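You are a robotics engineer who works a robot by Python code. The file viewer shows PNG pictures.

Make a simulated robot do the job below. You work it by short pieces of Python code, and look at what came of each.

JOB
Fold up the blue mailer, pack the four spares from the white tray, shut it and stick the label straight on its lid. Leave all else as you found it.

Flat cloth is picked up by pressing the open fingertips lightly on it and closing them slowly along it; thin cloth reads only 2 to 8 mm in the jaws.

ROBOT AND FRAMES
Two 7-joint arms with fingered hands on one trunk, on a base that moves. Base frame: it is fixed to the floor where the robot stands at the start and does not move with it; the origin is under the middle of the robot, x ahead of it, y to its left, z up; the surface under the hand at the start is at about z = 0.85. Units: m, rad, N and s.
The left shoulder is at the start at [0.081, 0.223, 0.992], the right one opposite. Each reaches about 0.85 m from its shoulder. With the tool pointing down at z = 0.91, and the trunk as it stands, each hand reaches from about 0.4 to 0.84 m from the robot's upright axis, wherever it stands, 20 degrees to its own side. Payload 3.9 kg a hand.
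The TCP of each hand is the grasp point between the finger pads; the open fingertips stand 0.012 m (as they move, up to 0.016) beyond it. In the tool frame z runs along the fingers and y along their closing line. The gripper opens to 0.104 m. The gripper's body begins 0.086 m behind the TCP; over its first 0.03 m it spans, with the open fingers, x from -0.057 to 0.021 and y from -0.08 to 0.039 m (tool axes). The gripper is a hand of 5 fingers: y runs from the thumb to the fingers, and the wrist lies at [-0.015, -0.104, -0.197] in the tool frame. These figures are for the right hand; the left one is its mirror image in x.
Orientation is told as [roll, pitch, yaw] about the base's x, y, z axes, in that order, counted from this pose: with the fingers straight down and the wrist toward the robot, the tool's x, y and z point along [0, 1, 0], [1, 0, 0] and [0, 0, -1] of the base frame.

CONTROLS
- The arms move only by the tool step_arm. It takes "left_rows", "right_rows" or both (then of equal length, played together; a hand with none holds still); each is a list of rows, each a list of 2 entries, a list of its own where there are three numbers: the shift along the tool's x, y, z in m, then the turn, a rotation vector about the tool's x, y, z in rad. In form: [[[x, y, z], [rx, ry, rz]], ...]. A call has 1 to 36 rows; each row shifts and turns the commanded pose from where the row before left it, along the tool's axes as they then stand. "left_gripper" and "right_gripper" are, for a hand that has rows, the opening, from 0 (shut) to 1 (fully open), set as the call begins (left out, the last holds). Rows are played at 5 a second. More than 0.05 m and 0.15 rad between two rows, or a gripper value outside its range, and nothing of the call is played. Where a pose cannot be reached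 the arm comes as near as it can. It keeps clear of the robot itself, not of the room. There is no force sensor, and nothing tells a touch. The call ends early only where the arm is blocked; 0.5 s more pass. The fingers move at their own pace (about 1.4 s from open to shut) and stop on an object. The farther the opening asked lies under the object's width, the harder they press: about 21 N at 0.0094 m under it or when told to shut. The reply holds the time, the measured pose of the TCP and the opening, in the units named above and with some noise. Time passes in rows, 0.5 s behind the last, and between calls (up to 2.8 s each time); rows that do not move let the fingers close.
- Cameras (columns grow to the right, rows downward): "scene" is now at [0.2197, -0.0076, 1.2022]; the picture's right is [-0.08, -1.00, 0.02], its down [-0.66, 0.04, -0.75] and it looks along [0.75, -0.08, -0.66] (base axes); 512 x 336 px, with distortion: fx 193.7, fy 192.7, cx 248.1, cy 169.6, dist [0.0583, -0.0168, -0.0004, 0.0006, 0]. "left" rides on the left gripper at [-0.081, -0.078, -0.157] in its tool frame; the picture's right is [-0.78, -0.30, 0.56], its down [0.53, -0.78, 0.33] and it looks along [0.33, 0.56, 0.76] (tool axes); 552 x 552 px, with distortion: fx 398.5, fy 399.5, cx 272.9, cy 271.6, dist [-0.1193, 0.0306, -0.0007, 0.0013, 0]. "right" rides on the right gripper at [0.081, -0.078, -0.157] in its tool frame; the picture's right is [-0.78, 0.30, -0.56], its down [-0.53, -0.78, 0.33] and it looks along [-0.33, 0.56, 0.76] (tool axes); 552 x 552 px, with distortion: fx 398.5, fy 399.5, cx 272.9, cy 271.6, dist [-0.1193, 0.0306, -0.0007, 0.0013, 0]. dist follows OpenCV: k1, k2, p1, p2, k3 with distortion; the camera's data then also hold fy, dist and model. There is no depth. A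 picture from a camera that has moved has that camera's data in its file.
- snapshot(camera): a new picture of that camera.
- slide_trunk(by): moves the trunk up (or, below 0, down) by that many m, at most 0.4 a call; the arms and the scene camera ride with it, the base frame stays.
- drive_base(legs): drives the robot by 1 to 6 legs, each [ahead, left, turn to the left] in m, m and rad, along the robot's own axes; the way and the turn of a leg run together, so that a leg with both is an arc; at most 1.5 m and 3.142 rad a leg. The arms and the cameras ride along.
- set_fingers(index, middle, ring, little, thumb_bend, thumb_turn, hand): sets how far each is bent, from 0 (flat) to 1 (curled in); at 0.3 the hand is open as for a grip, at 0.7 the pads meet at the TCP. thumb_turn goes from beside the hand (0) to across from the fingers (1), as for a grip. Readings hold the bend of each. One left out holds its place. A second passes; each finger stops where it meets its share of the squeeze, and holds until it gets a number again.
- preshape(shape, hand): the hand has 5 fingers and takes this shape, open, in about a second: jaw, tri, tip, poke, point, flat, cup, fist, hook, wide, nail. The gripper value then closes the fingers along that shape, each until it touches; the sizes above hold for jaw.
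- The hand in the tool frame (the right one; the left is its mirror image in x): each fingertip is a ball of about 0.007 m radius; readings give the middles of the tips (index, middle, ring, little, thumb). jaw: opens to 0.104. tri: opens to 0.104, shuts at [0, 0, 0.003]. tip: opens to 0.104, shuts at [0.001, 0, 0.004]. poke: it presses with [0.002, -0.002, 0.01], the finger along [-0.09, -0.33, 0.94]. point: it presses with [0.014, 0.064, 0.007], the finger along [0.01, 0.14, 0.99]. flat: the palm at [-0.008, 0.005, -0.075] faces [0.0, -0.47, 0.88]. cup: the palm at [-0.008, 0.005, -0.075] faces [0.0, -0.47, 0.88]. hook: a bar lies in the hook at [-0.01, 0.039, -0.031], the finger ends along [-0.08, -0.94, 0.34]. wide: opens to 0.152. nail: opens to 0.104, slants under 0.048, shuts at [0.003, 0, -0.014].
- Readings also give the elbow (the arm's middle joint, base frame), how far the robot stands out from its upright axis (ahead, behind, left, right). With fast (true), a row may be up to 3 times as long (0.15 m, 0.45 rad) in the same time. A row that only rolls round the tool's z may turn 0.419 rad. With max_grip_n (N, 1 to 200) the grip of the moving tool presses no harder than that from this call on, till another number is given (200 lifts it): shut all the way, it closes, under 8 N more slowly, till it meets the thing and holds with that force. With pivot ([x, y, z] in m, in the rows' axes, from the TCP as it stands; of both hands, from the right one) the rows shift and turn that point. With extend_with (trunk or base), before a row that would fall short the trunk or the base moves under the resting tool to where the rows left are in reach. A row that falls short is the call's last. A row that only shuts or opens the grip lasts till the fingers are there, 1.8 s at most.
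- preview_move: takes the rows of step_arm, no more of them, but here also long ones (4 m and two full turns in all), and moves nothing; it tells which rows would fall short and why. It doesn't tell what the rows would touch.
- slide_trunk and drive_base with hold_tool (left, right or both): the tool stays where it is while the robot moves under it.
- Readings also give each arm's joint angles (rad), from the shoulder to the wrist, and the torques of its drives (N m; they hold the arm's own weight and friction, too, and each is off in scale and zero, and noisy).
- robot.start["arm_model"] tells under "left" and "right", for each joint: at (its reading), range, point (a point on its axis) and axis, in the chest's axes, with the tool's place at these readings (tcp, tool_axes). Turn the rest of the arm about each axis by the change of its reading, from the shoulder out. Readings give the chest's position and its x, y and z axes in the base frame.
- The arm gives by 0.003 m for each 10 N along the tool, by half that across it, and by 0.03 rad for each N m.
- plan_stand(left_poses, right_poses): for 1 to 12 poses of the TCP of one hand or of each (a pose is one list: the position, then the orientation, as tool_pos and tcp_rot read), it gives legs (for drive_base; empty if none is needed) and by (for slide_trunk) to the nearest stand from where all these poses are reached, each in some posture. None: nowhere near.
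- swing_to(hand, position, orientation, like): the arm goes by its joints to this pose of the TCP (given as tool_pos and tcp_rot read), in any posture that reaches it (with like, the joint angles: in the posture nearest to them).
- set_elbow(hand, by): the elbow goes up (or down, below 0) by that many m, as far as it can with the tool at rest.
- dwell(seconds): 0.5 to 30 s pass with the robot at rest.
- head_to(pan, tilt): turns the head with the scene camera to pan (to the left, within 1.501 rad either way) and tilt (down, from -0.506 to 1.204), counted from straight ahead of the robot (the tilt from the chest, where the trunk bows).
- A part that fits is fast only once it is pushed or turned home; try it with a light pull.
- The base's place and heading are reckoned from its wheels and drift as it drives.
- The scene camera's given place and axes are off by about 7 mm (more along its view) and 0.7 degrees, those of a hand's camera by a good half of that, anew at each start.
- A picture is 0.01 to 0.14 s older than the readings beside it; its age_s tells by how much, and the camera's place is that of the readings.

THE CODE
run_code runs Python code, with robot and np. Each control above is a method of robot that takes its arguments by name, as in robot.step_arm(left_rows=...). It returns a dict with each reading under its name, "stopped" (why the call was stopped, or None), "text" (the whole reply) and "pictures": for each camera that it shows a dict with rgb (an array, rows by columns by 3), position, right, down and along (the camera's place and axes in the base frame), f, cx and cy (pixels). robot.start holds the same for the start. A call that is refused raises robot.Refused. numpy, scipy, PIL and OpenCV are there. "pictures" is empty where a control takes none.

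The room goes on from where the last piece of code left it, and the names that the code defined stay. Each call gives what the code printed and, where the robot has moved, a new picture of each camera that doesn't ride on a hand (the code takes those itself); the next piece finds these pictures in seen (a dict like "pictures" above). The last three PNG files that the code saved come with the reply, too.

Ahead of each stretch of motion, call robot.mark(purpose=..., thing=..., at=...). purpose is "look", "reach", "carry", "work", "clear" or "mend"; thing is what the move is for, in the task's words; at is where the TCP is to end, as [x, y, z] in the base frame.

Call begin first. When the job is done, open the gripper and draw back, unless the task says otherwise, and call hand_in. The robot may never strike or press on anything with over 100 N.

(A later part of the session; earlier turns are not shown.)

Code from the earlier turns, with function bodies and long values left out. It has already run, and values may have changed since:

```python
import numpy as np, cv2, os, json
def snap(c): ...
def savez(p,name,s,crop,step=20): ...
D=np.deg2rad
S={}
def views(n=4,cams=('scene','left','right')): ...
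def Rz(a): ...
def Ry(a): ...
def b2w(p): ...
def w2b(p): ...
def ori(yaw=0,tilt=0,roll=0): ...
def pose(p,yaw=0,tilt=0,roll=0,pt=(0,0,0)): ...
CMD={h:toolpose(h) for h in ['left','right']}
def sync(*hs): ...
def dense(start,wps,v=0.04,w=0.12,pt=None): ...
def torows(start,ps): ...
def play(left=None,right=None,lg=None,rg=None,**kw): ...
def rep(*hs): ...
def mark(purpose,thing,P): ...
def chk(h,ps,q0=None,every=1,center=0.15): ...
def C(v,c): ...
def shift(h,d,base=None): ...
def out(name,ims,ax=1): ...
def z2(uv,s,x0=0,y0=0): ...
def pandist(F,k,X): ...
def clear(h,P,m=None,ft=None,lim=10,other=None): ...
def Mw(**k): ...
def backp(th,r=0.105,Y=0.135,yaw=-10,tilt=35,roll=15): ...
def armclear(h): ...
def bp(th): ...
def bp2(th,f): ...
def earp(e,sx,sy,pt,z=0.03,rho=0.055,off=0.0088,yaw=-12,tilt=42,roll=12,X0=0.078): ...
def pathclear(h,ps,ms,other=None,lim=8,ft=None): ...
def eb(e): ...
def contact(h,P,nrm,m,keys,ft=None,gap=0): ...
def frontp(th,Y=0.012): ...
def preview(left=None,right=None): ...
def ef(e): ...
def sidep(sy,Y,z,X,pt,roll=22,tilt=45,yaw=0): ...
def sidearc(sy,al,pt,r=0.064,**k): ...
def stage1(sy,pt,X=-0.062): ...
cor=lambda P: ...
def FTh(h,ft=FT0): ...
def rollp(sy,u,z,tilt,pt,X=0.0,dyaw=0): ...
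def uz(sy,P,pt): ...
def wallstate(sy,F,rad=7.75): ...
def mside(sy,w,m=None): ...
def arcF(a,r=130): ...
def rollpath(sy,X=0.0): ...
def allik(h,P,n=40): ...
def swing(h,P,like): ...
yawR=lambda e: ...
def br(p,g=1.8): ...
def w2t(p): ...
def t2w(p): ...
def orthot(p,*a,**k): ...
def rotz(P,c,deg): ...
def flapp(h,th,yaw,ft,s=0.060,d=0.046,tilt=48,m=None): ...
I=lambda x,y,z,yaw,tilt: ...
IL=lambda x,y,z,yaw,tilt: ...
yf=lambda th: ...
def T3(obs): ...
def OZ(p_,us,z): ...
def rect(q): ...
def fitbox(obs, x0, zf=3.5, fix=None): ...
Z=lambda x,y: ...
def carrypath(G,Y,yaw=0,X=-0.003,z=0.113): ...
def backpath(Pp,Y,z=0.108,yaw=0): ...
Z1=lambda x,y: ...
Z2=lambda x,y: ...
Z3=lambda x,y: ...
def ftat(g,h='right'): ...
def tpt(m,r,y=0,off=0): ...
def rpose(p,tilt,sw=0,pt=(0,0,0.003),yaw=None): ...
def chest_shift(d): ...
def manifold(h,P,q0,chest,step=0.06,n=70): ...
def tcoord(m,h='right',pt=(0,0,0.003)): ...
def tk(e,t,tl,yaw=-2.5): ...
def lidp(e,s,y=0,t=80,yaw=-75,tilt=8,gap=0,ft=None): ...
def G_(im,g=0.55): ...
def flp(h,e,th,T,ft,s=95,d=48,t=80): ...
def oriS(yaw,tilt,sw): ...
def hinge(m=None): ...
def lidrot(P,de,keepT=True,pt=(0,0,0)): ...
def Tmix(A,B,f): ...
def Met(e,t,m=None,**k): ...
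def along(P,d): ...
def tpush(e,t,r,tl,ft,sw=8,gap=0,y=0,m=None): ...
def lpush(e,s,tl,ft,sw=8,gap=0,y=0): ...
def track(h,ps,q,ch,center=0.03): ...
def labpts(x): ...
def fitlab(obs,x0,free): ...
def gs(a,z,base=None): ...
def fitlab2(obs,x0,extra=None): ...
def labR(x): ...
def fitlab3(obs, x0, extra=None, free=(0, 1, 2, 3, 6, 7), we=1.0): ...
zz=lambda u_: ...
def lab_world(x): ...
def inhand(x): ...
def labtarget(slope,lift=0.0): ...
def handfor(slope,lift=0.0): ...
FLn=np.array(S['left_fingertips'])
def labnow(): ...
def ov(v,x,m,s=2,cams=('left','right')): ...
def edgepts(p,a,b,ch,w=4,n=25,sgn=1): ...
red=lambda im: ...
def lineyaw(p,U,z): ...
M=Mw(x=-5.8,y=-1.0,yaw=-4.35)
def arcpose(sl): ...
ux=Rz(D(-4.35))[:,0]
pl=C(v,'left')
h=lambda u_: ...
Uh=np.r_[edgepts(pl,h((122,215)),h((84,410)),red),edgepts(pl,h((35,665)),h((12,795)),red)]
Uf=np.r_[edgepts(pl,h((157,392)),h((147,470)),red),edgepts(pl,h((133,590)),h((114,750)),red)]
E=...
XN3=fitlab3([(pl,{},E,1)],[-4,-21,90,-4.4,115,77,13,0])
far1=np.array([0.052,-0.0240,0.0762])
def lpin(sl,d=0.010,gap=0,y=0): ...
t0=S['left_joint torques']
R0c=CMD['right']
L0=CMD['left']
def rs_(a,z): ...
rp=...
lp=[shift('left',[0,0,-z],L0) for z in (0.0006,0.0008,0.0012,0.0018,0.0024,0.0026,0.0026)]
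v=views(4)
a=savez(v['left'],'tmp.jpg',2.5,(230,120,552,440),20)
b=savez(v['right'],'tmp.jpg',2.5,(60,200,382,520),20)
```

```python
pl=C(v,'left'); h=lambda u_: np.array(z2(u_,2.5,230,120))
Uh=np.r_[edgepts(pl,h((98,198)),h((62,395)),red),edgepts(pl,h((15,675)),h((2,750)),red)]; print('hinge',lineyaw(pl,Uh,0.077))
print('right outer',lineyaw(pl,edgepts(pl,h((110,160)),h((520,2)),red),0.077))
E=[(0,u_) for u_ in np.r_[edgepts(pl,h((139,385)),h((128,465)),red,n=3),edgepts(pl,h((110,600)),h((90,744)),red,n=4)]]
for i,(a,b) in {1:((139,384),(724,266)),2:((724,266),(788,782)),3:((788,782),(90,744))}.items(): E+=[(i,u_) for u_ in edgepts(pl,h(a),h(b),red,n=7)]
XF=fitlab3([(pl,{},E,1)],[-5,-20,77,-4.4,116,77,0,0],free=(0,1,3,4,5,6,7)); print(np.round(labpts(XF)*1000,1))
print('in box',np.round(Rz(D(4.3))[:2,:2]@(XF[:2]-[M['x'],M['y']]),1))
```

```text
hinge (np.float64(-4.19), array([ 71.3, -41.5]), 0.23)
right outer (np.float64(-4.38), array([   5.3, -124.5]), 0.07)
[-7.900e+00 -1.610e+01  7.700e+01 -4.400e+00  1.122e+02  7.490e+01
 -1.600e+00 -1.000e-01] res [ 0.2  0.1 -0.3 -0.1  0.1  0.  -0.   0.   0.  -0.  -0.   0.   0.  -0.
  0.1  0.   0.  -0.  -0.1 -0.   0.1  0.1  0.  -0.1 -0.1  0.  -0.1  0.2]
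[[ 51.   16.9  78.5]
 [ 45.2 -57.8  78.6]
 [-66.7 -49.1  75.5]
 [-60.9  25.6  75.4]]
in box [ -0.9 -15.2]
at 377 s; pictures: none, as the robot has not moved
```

```python
FLn=np.array(S['left_fingertips']); TLp=CMD['left'][1]; Z=Rz(D(-4.35))
lc=np.array([-0.007,-0.018,0])
def dab(a,y,dz):
    s=0.080-a; zc=0.0842-(s-0.032)*0.02
    p=b2w(lc+Z@np.array([a,y,0])+[-0.001,-0.001,zc+0.0011+dz]); return p-TLp@FLn[0],TLp
L0=CMD['left']; lp=[shift('left',[0,0,0.004],L0),shift('left',[0,0.004,0.009],L0)]
spots=[(0.038,0.024),(0.038,-0.024),(0.0,0.0),(-0.044,-0.024),(-0.044,0.024)]
for k,(a,y) in enumerate(spots):
    up=dab(a,y,0.006); lp+=dense(lp[-1],[up],0.03)+[dab(a,y,0.0005),dab(a,y,-0.003),dab(a,y,-0.003),dab(a,y,-0.003),dab(a,y,0.001),dab(a,y,0.006)]
RE=pose([-0.09,-0.31,0.19],0,18)
rw=dense(CMD['right'],[rpose([-0.115,-0.04,0.14],52,0,yaw=-3),rpose([-0.115,-0.17,0.185],32,0,yaw=-2),RE],0.04)
print(len(lp),len(rw)); rw2=rw+[rw[-1]]*(len(lp)-len(rw))
print(pathclear('right',rw2,M,lim=20,other={i:P for i,P in enumerate(lp)})); chk('right',rw,every=3,center=0.02); chk('left',lp,every=10)
mark('work','label',lp[-3])
i0=0
ends=[i+1 for i in range(len(lp)-3) if np.allclose(lp[i][0],lp[i-1][0]) and np.allclose(lp[i][0],lp[i-2][0]) and i>3]
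print(ends)
play(left=lp[:ends[2]],right=rw2[:ends[2]],rg=1.0)
rep('left')
p=snap('left'); out('a.png',cv2.resize(p['rgb'],None,fx=1.6,fy=1.6,interpolation=cv2.INTER_CUBIC))
```

```text
41 10
{'other': (65, 0, 'other index-camera')}
0 [ 1.09 -0.14 -1.45  1.73 -0.7  -1.83  1.26] e 0.0000 m 0.17 elbow [-0.27 -0.32  0.08] wrist [-0.33 -0.03  0.15]
3 [ 0.99 -0.07 -1.09  2.06 -0.55 -1.92  0.89] e 0.0000 m 0.09 elbow [-0.29 -0.34  0.05] wrist [-0.33 -0.11  0.24]
6 [ 0.9  -0.1  -0.62  2.24 -0.38 -2.01  0.44] e 0.0027 m 0.00 elbow [-0.3  -0.34  0.04] wrist [-0.3  -0.21  0.31]
7 [ 0.87 -0.15 -0.44  2.26 -0.35 -2.01  0.26] e 0.0057 m 0.00 elbow [-0.31 -0.33  0.03] wrist [-0.28 -0.25  0.32]
8 [ 0.87 -0.22 -0.24  2.25 -0.36 -2.01  0.05] e 0.0092 m 0.00 elbow [-0.31 -0.31  0.04] wrist [-0.27 -0.29  0.33]
9 [ 0.91 -0.33 -0.03  2.23 -0.42 -2.01 -0.19] e 0.0100 m 0.00 elbow [-0.31 -0.28  0.05] wrist [-0.25 -0.33  0.35]
0 [ 1.52  0.51 -1.18  1.03  1.81 -1.18 -0.84] e 0.0000 m 0.83 elbow [-0.28  0.21  0.22] wrist [0.   0.1  0.27]
10 [ 1.42  0.47 -0.97  1.12  1.62 -1.26 -0.73] e 0.0000 m 0.75 elbow [-0.28  0.19  0.19] wrist [-0.01  0.08  0.28]
20 [ 1.36  0.62 -0.96  1.33  1.64 -1.24 -0.68] e 0.0000 m 0.77 elbow [-0.31  0.24  0.18] wrist [-0.05  0.11  0.27]
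30 [ 1.32  0.7  -1.    1.57  1.62 -1.18 -0.51] e 0.0000 m 0.83 elbow [-0.32  0.26  0.17] wrist [-0.09  0.09  0.27]
40 [ 1.32  0.77 -0.95  1.52  1.69 -1.24 -0.62] e 0.0000 m 0.77 elbow [-0.34  0.27  0.18] wrist [-0.09  0.14  0.27]
[7, 15, 23, 31]
left err [38.2 -1.8 10.9] [-0.13 -0.03 -0.21] tcp [ 36.6 -16.9  96.2] w 0.0 bend [0.71, 0.71, 0.71, 0.71, 0.74, 1.0]
   tips [[30.2, -20.8, 92.2], [48.7, -14.4, 93.8], [62.7, -9.7, 97.8], [76.6, -3.7, 110.7], [38.8, -16.8, 96.4]]
   q [1.585, 0.578, -1.311, 1.121, 1.913, -1.11, -0.813] tq [13.83, 1.27, 8.9, 0.97, 0.7, 0.45, 0.02]
at 379 s; pictures: scene, a.png
```

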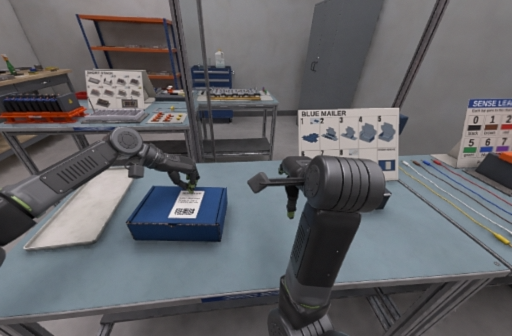

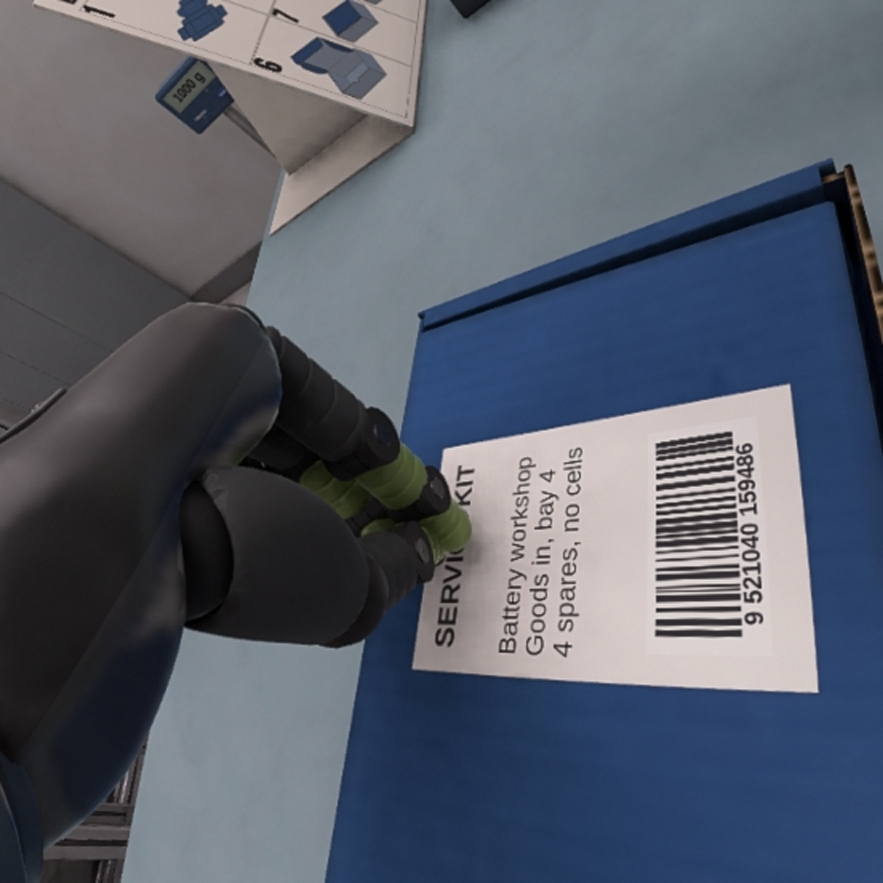

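```python
import inspect
sync('left','right')
rep()
print(lc, FLn)
print(TLp)
```

```text
left err [0. 0. 0.] [0. 0. 0.] tcp [ 36.6 -16.9  96.2] w 0.0 bend [0.71, 0.71, 0.71, 0.71, 0.74, 1.0]
   tips [[30.2, -20.8, 92.2], [48.7, -14.4, 93.8], [62.7, -9.7, 97.8], [76.6, -3.7, 110.7], [38.8, -16.8, 96.4]]
   q [1.585, 0.578, -1.311, 1.121, 1.913, -1.11, -0.813] tq [13.83, 1.27, 8.9, 0.97, 0.7, 0.45, 0.02]
right err [0. 0. 0.] [0. 0. 0.] tcp [ -94.7 -289.   188.4] w 0.1015 bend [0.3, 0.3, 0.3, 0.32, 0.3, 0.97]
   tips [[-38.6, -283.6, 205.7], [-37.7, -301.0, 205.3], [-38.7, -317.3, 208.5], [-48.1, -332.9, 226.3], [-149.8, -288.0, 165.0]]
   q [0.857, -0.314, -0.136, 2.265, -0.424, -2.018, -0.096] tq [11.44, -3.4, -0.65, -0.2, -0.35, 0.93, -0.35]
[-0.007 -0.018  0.   ] [[-0.0076  0.0006  0.0037]
 [ 0.012   0.0018  0.0033]
 [ 0.027   0.0032  0.0002]
 [ 0.0427  0.0046 -0.0118]
 [ 0.0021  0.0007  0.    ]]
[[ 0.99353678 -0.10732307  0.03696508]
 [-0.10098842 -0.98443517 -0.14383579]
 [ 0.05182663  0.1391731  -0.98891094]]
at 379 s; pictures: none, as the robot has not moved
```

```python
v=views(3)
from PIL import Image
for c in ('scene','left','right'):
    p=v[c]; im=Image.fromarray(np.clip(p['rgb'],0,255).astype(np.uint8))
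    s=2 if c=='scene' else 1.5
    im.resize((int(im.width*s),int(im.height*s)),Image.LANCZOS).save(f'{c}.png')
print({k:S[k] for k in S if 'elbow' in k})
print(w2b(np.array(S['right_elbow'])) if 'right_elbow' in S else None)
print(Z)
```

```text
{'left_elbow': [0.6435, 0.5666, 1.0823], 'right_elbow': [0.3771, 0.132, 0.8913]}
[-0.31891178 -0.28331692  0.0405    ]
[[ 0.99711932  0.07584891  0.        ]
 [-0.07584891  0.99711932  0.        ]
 [ 0.          0.          1.        ]]
at 379 s; pictures: scene.png, left.png, right.png
```

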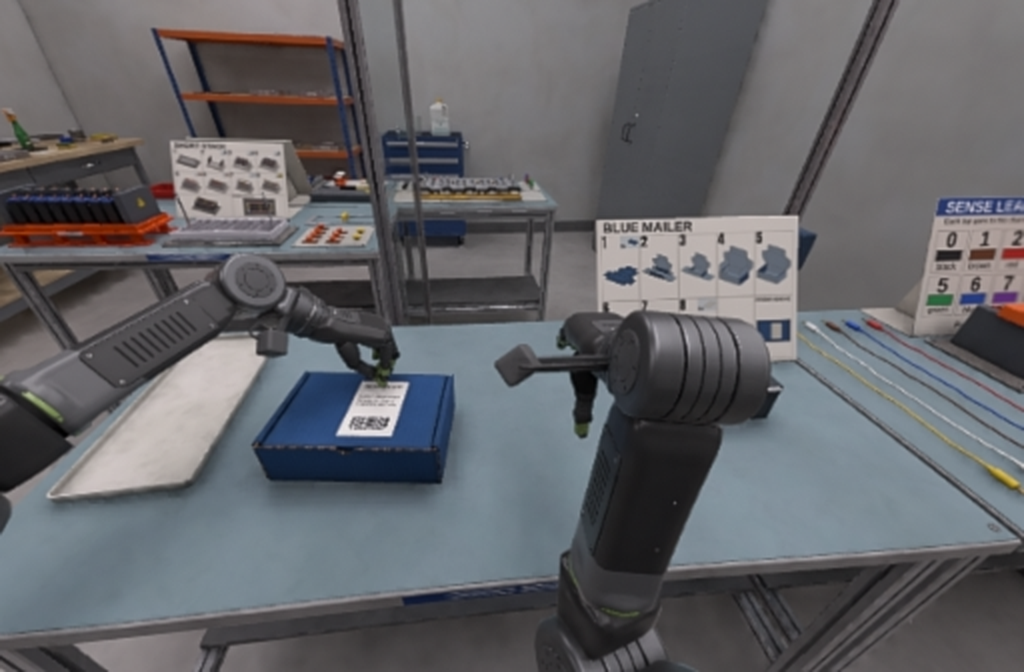

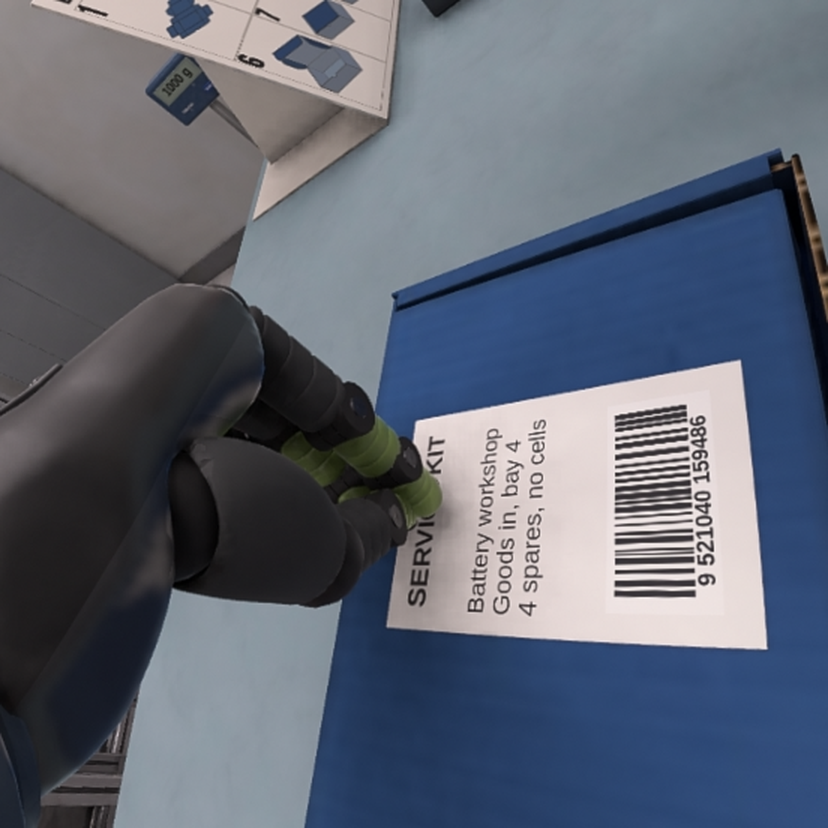

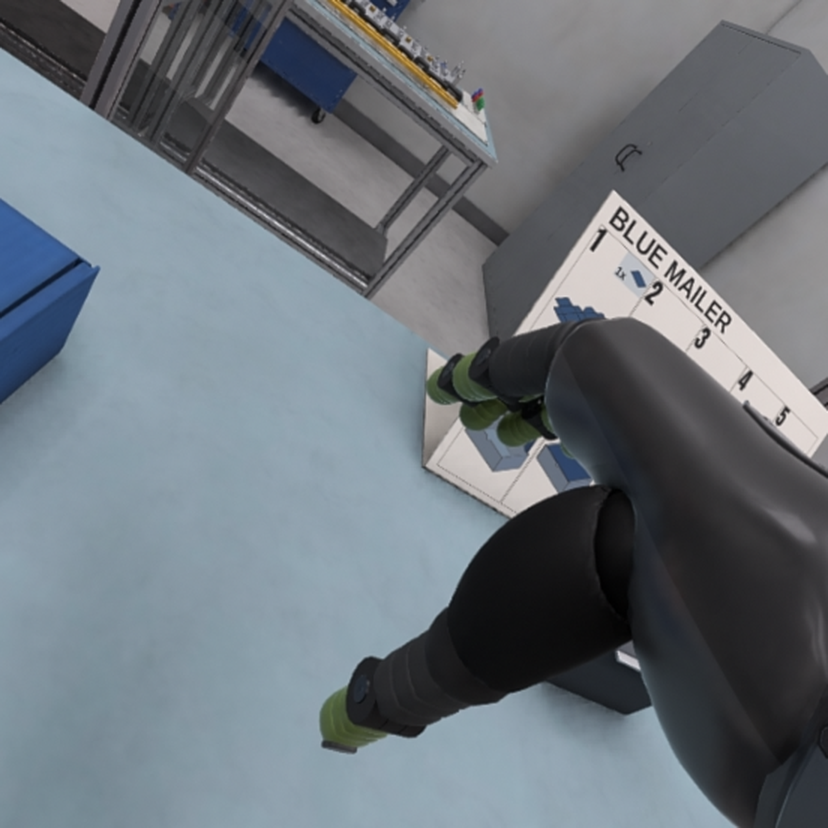

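```python
spots=[(0.038,-0.024),(0,0),(-0.044,-0.024),(-0.044,0.024)]
path=[];A=CMD['left']
for a,y in spots:
    h=dab(a,y,0.006); d=dab(a,y,-0.003)
    seg=dense(A,[h],0.03,0.1)+[d,d,d,h]
    path+=seg; A=h
print(len(path))
for P in path: print(np.round(w2b(P[0]+P[1]@FLn[0])*1000,1))
preview(left=path)
```

```text
23
[ 28.1 -45.8  91.1]
[ 28.1 -45.8  82.1]
[ 28.1 -45.8  82.1]
[ 28.1 -45.8  82.1]
[ 28.1 -45.8  91.1]
[ 10.  -32.4  90.7]
[ -8.  -19.   90.3]
[ -8.  -19.   81.3]
[ -8.  -19.   81.3]
[ -8.  -19.   81.3]
[ -8.  -19.   90.3]
[-30.8 -29.3  89.9]
[-53.7 -39.6  89.5]
[-53.7 -39.6  80.5]
[-53.7 -39.6  80.5]
[-53.7 -39.6  80.5]
[-53.7 -39.6  89.5]
[-51.9 -15.7  89.5]
[-50.1   8.3  89.5]
[-50.1   8.3  80.5]
[-50.1   8.3  80.5]
[-50.1   8.3  80.5]
[-50.1   8.3  89.5]
every row is in reach
at 379 s; pictures: scene
```

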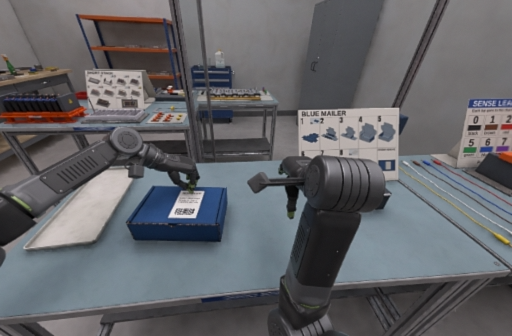

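```python
mark('work','label',path[9])
r=play(left=path[:10])
rep('left')
p=snap('left'); Image.fromarray(p['rgb']).save('left.png')
```

```text
left err [1.1 0.2 1.5] [0.1  0.   0.03] tcp [ -0.5 -14.9  86.8] w 0.0 bend [0.71, 0.71, 0.71, 0.71, 0.74, 1.0]
   tips [[-6.3, -18.5, 83.8], [11.6, -12.4, 84.4], [25.7, -7.6, 88.5], [39.5, -1.6, 101.3], [1.7, -14.8, 87.0]]
   q [1.56, 0.695, -1.33, 1.344, 1.881, -1.049, -0.707] tq [11.0, 1.08, 6.88, 0.28, -0.17, 0.24, -0.15]
at 381 s; pictures: scene, left.png
```

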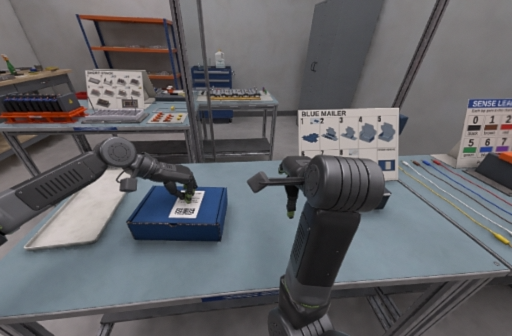

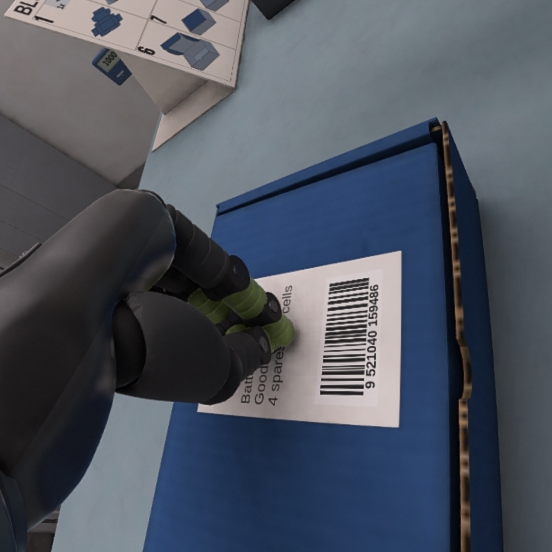

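```python
mark('work','label',path[-2])
p2=[dab(0,0,-0.0045)]*2+[path[10]]
A=path[10]
for a,y in spots[2:]:
    h=dab(a,y,0.006); d=dab(a,y,-0.004)
    p2+=dense(A,[h],0.03,0.1)+[d,d,d,h]; A=h
r=play(left=p2[:-1])
rep('left')
p=snap('left'); Image.fromarray(p['rgb']).save('left.png')
```

```text
left err [-1.8  0.3  0.5] [-0.11 -0.08  0.03] tcp [-45.5  12.4  83.9] w 0.0 bend [0.71, 0.71, 0.71, 0.71, 0.75, 1.0]
   tips [[-51.3, 8.9, 80.9], [-33.4, 15.0, 81.5], [-19.3, 19.8, 85.6], [-5.6, 25.8, 98.5], [-43.3, 12.6, 84.1]]
   q [1.522, 0.852, -1.307, 1.539, 1.88, -1.035, -0.668] tq [9.16, 1.49, 5.63, -0.43, -0.69, 0.18, -0.21]
at 384 s; pictures: scene, left.png
```

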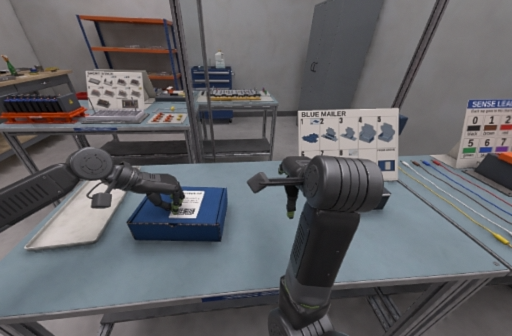

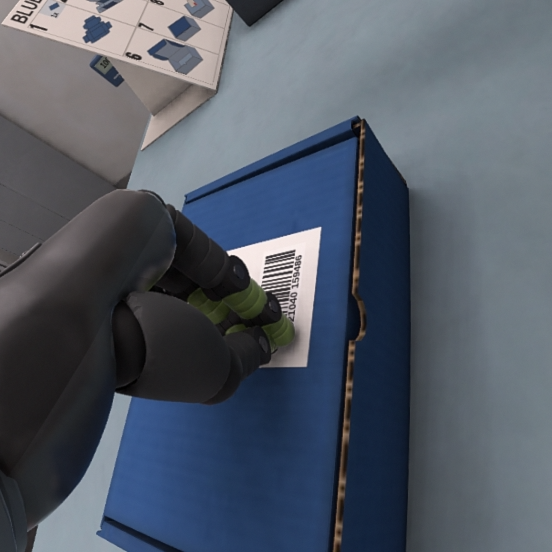

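```python
vb=views(4,('left','scene'))
d1=dab(-0.044,0.024,-0.0052); 
st=[d1,d1]+[dab(-0.044-0.0018*i,0.024+0.001*i,-0.0052) for i in (1,2,3)]
st+=[st[-1]]
mark('work','label',st[-1])
r=play(left=st); rep('left')
va=views(4,('left','scene'))
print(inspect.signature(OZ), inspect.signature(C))
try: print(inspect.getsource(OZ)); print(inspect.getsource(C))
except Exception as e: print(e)
for n,v_ in (('b',vb),('a',va)):
    im=Image.fromarray(np.clip(v_['left']['rgb'],0,255).astype(np.uint8)).crop((200,190,400,400)).resize((800,840),Image.LANCZOS); im.save(n+'.png')
```

```text
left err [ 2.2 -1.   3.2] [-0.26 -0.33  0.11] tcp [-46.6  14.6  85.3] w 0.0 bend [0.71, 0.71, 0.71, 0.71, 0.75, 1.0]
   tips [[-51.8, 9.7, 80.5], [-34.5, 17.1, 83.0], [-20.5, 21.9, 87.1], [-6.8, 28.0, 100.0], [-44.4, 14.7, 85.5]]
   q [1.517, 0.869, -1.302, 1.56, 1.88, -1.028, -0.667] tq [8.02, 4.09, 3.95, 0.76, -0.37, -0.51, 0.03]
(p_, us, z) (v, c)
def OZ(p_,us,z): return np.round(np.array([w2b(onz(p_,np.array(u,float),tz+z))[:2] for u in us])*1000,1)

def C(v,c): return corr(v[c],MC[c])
at 386 s; pictures: scene, b.png, a.png
```

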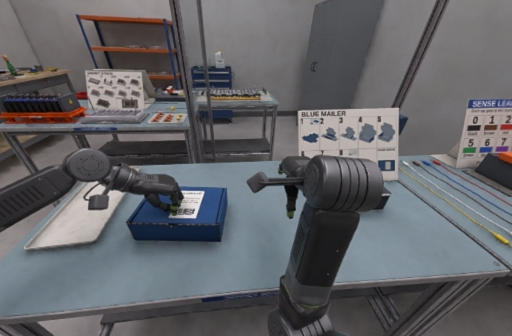

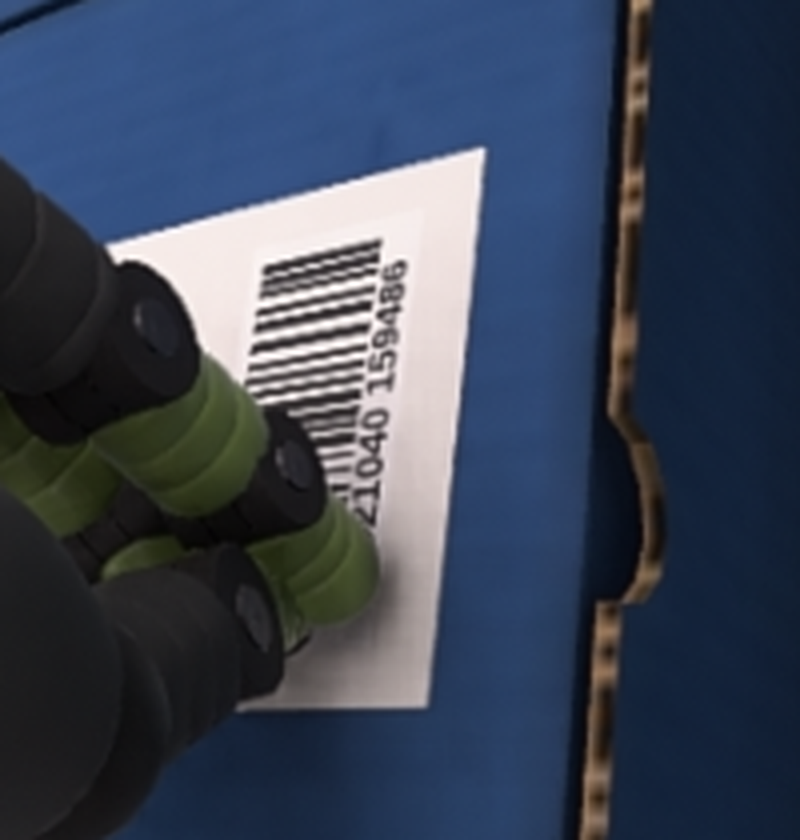

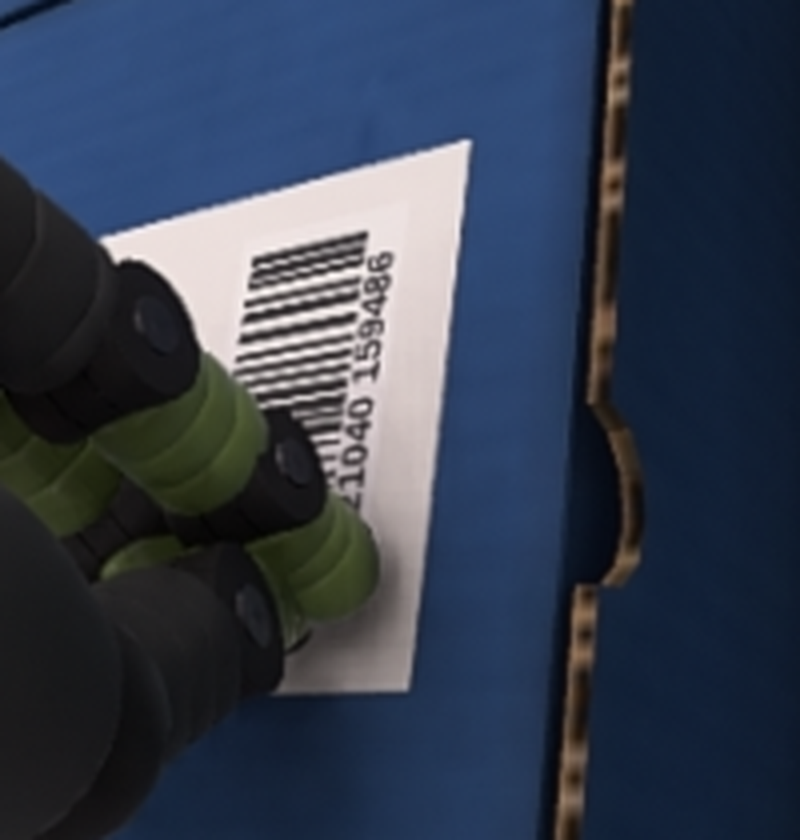

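```python
u1=dab(-0.045,0.0245,0.004); u2=dab(-0.045,0.03,0.03)
Pend=pose([-0.05,0.2,0.19],-72,6)
pp=dense(u2,[shift('left',[0,0.05,0.04],u2),Pend],0.035,0.1)
r=robot.preview_move(left_rows=torows(CMD['left'],[u1,u2]+pp)); print(r['text'][:200])
assert 'every row is in reach' in r['text']
mark('clear','label',Pend)
play(left=[u1,u2])
play(left=pp,lg=1.0)
rep()
v=views(4)
for c in ('scene','left','right'):
    p=v[c]; im=Image.fromarray(np.clip(p['rgb'],0,255).astype(np.uint8))
    s=2.5 if c=='scene' else 1.5
    im.resize((int(im.width*s),int(im.height*s)),Image.LANCZOS).save(f'{c}.png')
```

```text
every row is in reach
left fingertips at the last pose, as now bent (base frame): [[0.835, 0.43, 1.035], [0.854, 0.426, 1.036], [0.868, 0.423, 1.039], [0.884, 0.42, 1.051], [0.844, 0.429, 1.039]]
left err [-0.8 -0.3 -2.4] [-0.02 -0.19  0.03] tcp [-50.8 199.7 187.6] w 0.1523 bend [0.14, 0.16, 0.13, 0.0, 0.0, 1.0]
   tips [[-32.0, 120.8, 210.7], [-14.9, 126.8, 209.3], [0.4, 130.9, 213.7], [16.2, 144.1, 233.0], [-77.5, 281.2, 193.4]]
   q [1.726, 0.92, -1.197, 1.025, 2.072, -1.62, -1.082] tq [12.47, -0.27, 6.56, 1.15, 0.81, 0.22, 0.08]
right err [2.  0.4 0.6] [-0.11  0.   -0.04] tcp [ -92.7 -288.6  189. ] w 0.1015 bend [0.3, 0.3, 0.3, 0.32, 0.3, 0.97]
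   tips [[-36.6, -283.2, 206.3], [-35.7, -300.6, 205.9], [-36.8, -316.9, 209.1], [-46.2, -332.4, 227.0], [-147.8, -287.6, 165.6]]
   q [0.864, -0.312, -0.134, 2.262, -0.422, -2.019, -0.096] tq [11.04, -2.82, -0.74, 1.4, -0.18, 0.94, -0.33]
at 388 s; pictures: scene, scene.png, left.png, right.png
```

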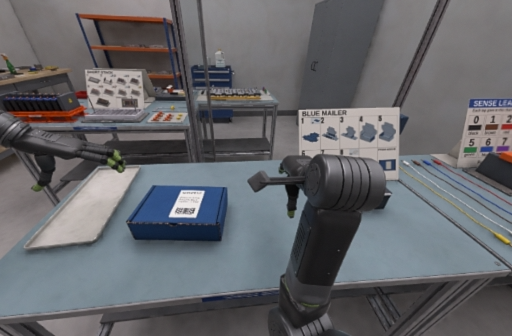

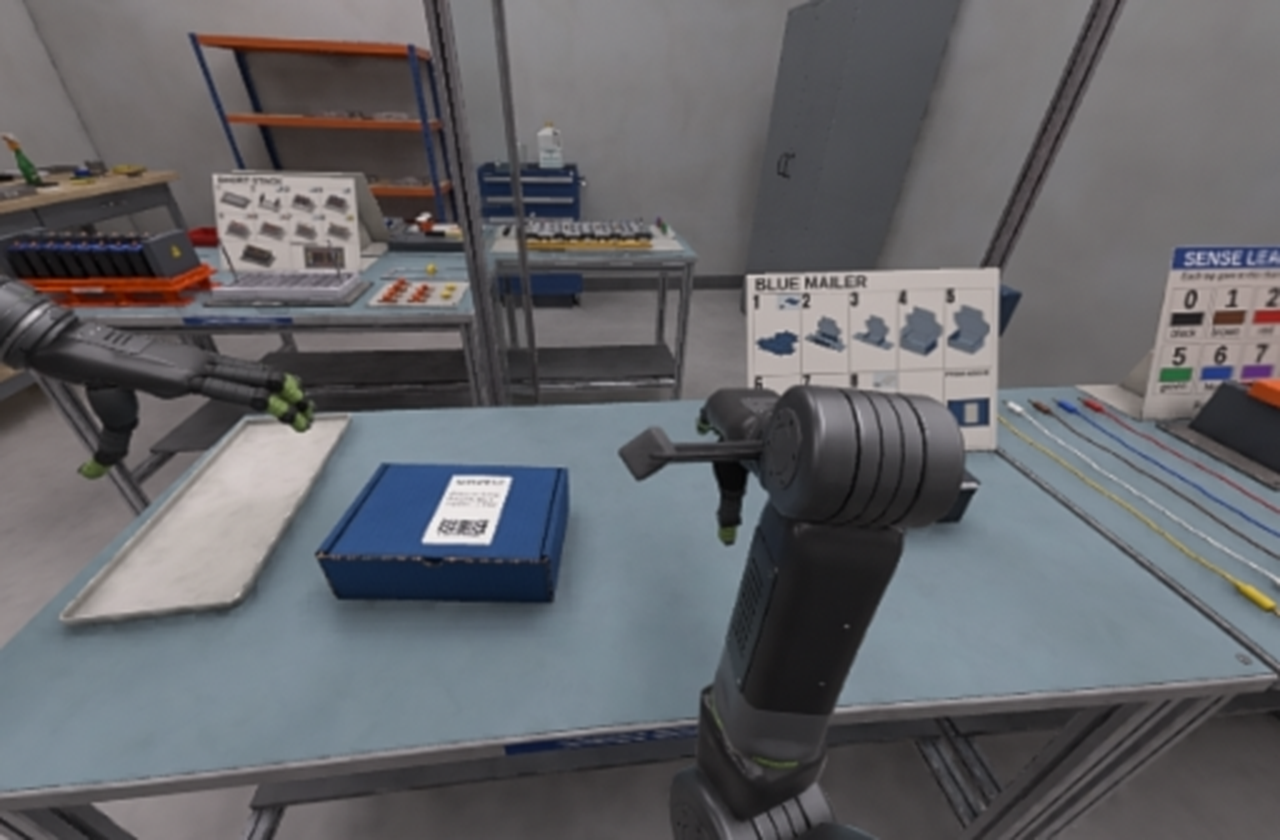

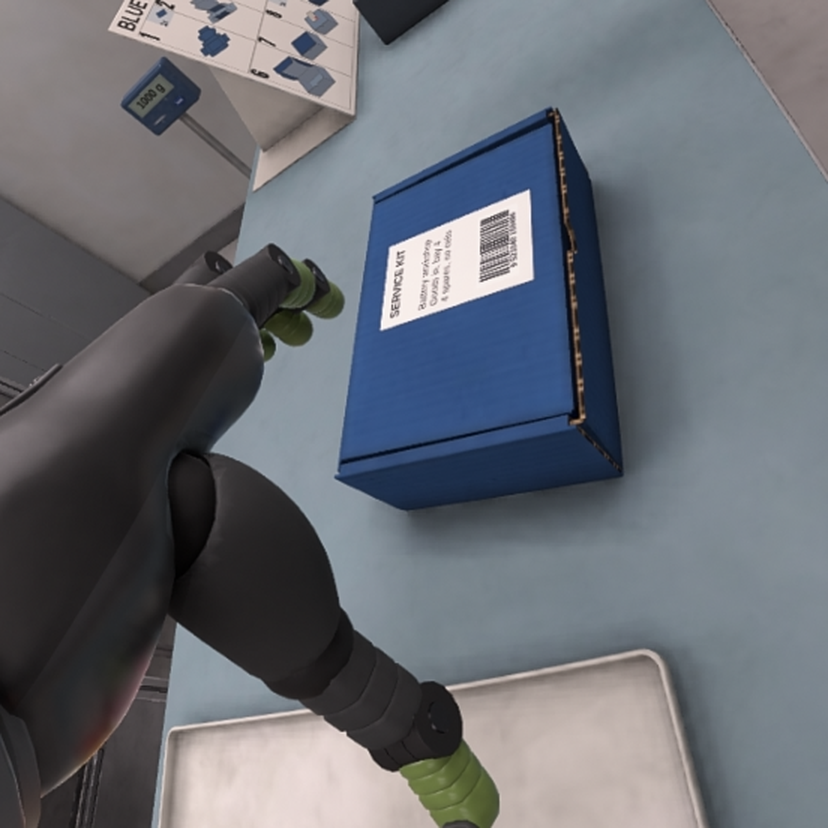

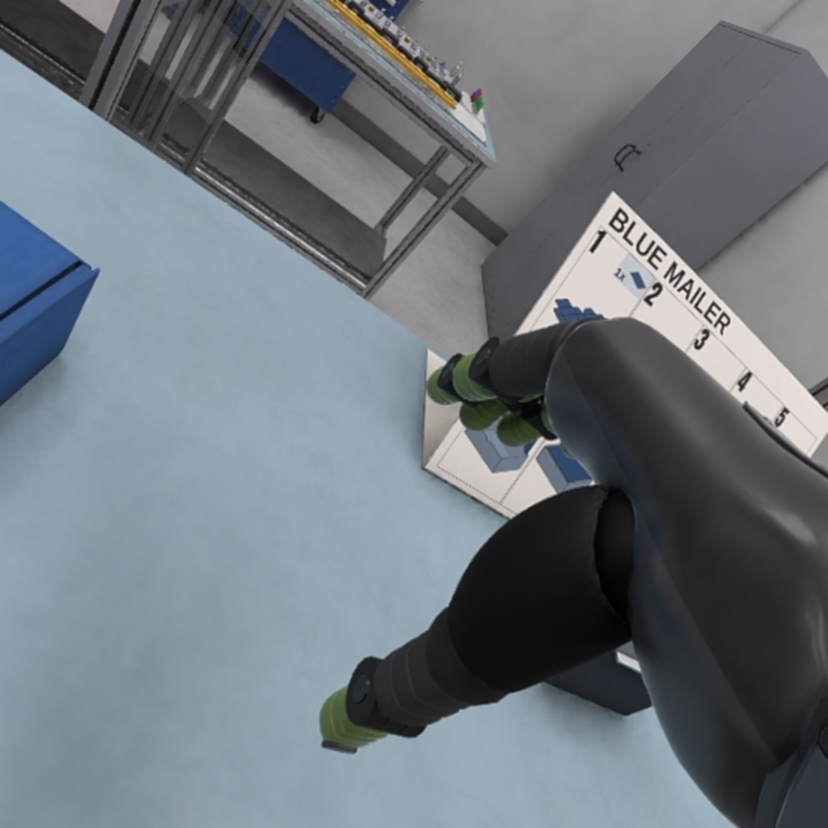

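```python
import cv2
p=C(v,'left')
def lab_rect(p):
    g=np.clip(p['rgb'],0,255)
    m=((g[...,0]>170)&(g[...,1]>160)).astype(np.uint8)
    m=cv2.morphologyEx(m,cv2.MORPH_CLOSE,np.ones((3,3),np.uint8))
    n,l=cv2.connectedComponents(m); k=l[190,345] if l[190,345] else l[180,310]
    cs,_=cv2.findContours((l==k).astype(np.uint8),cv2.RETR_EXTERNAL,cv2.CHAIN_APPROX_NONE)
    c=max(cs,key=len)[:,0].astype(float)
    P=OZ(p,c,0.0768).astype(np.float32)
    return cv2.minAreaRect(P)
print(lab_rect(p))
# lid edges
for nm,us in dict(left=[(228,308),(379,275)],right=[(250,134),(367,82)],hinge=[(227,306),(250,134)],front=[(379,274),(368,83)]).items():
    Q=OZ(p,us,0.076); d=Q[1]-Q[0]; print(nm,Q.tolist(),round((np.degrees(np.arctan2(d[1],d[0]))+45)%90-45,2))
im=Image.fromarray(np.clip(v['left']['rgb'],0,255).astype(np.uint8)).crop((200,50,440,360)).resize((840,1085),Image.LANCZOS); im.save('z.png')
s0=robot.start['pictures']['scene']['rgb']; Image.fromarray(s0).resize((1024,672),Image.LANCZOS).save('start.png')
```

```text
((-7.665046691894531, -17.45214080810547), (76.18273162841797, 117.45621490478516), 84.30337524414062)
left [[79.9, 107.0], [-71.9, 119.1]] -4.56
right [[64.1, -124.1], [-90.6, -102.4]] -7.98
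hinge [[81.4, 104.5], [64.1, -124.1]] -4.33
front [[-72.0, 118.2], [-91.4, -100.0]] -5.08
at 388 s; pictures: z.png, start.png
```

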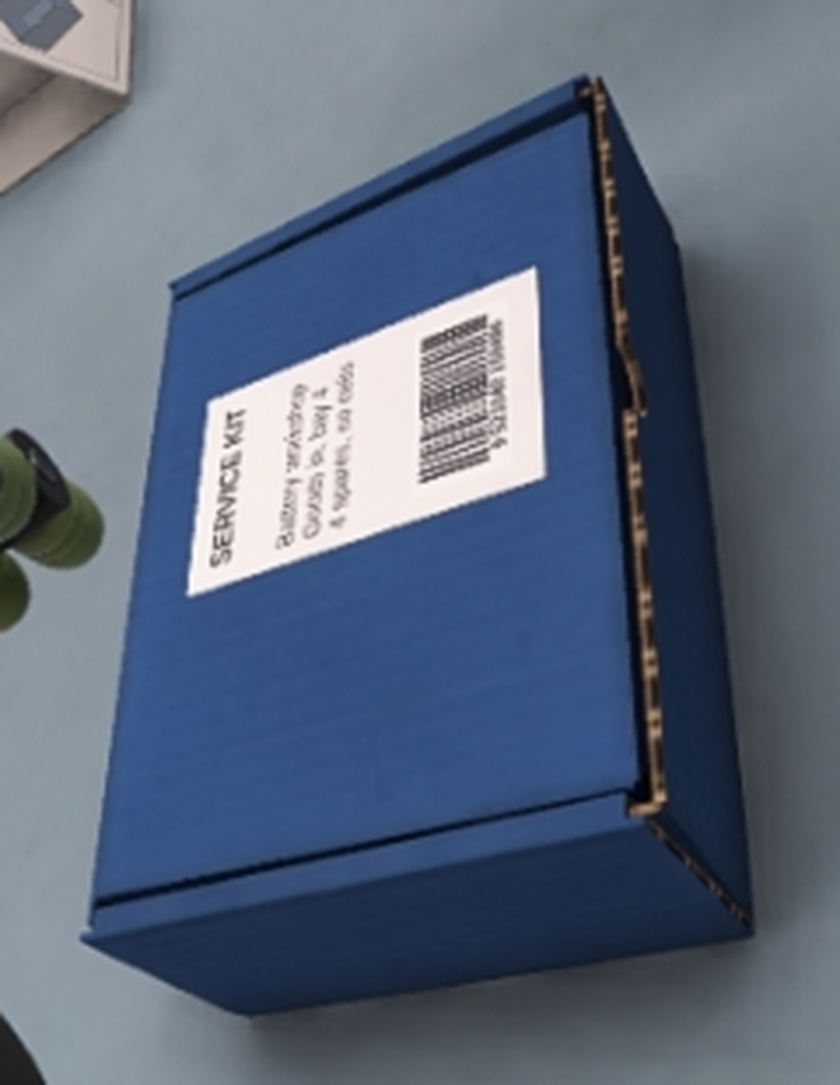

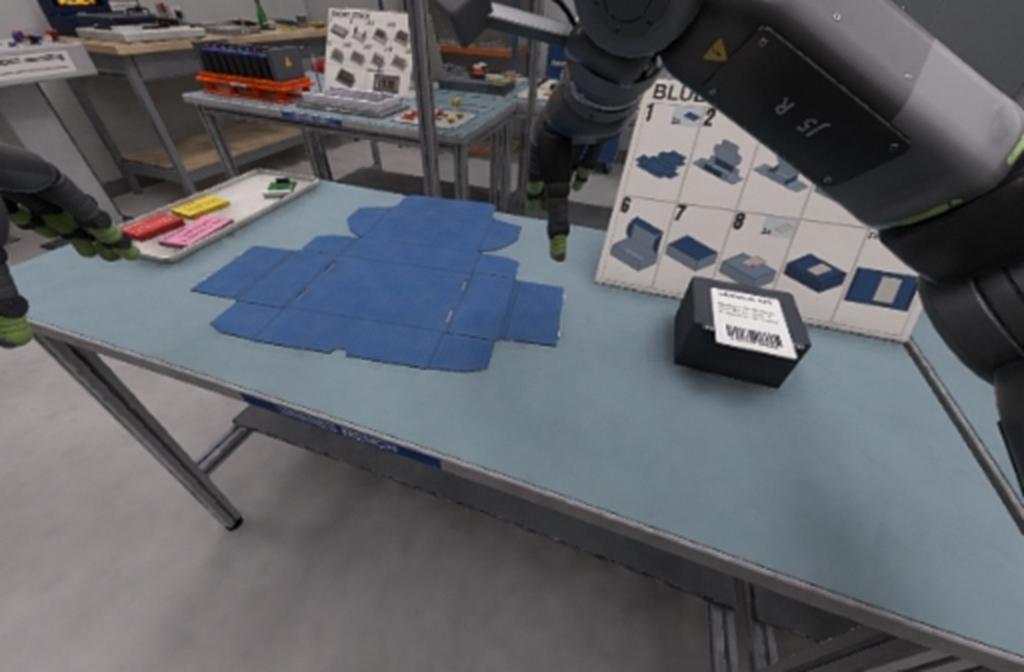

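Request:
hand_in()

```text
Handed in.
```

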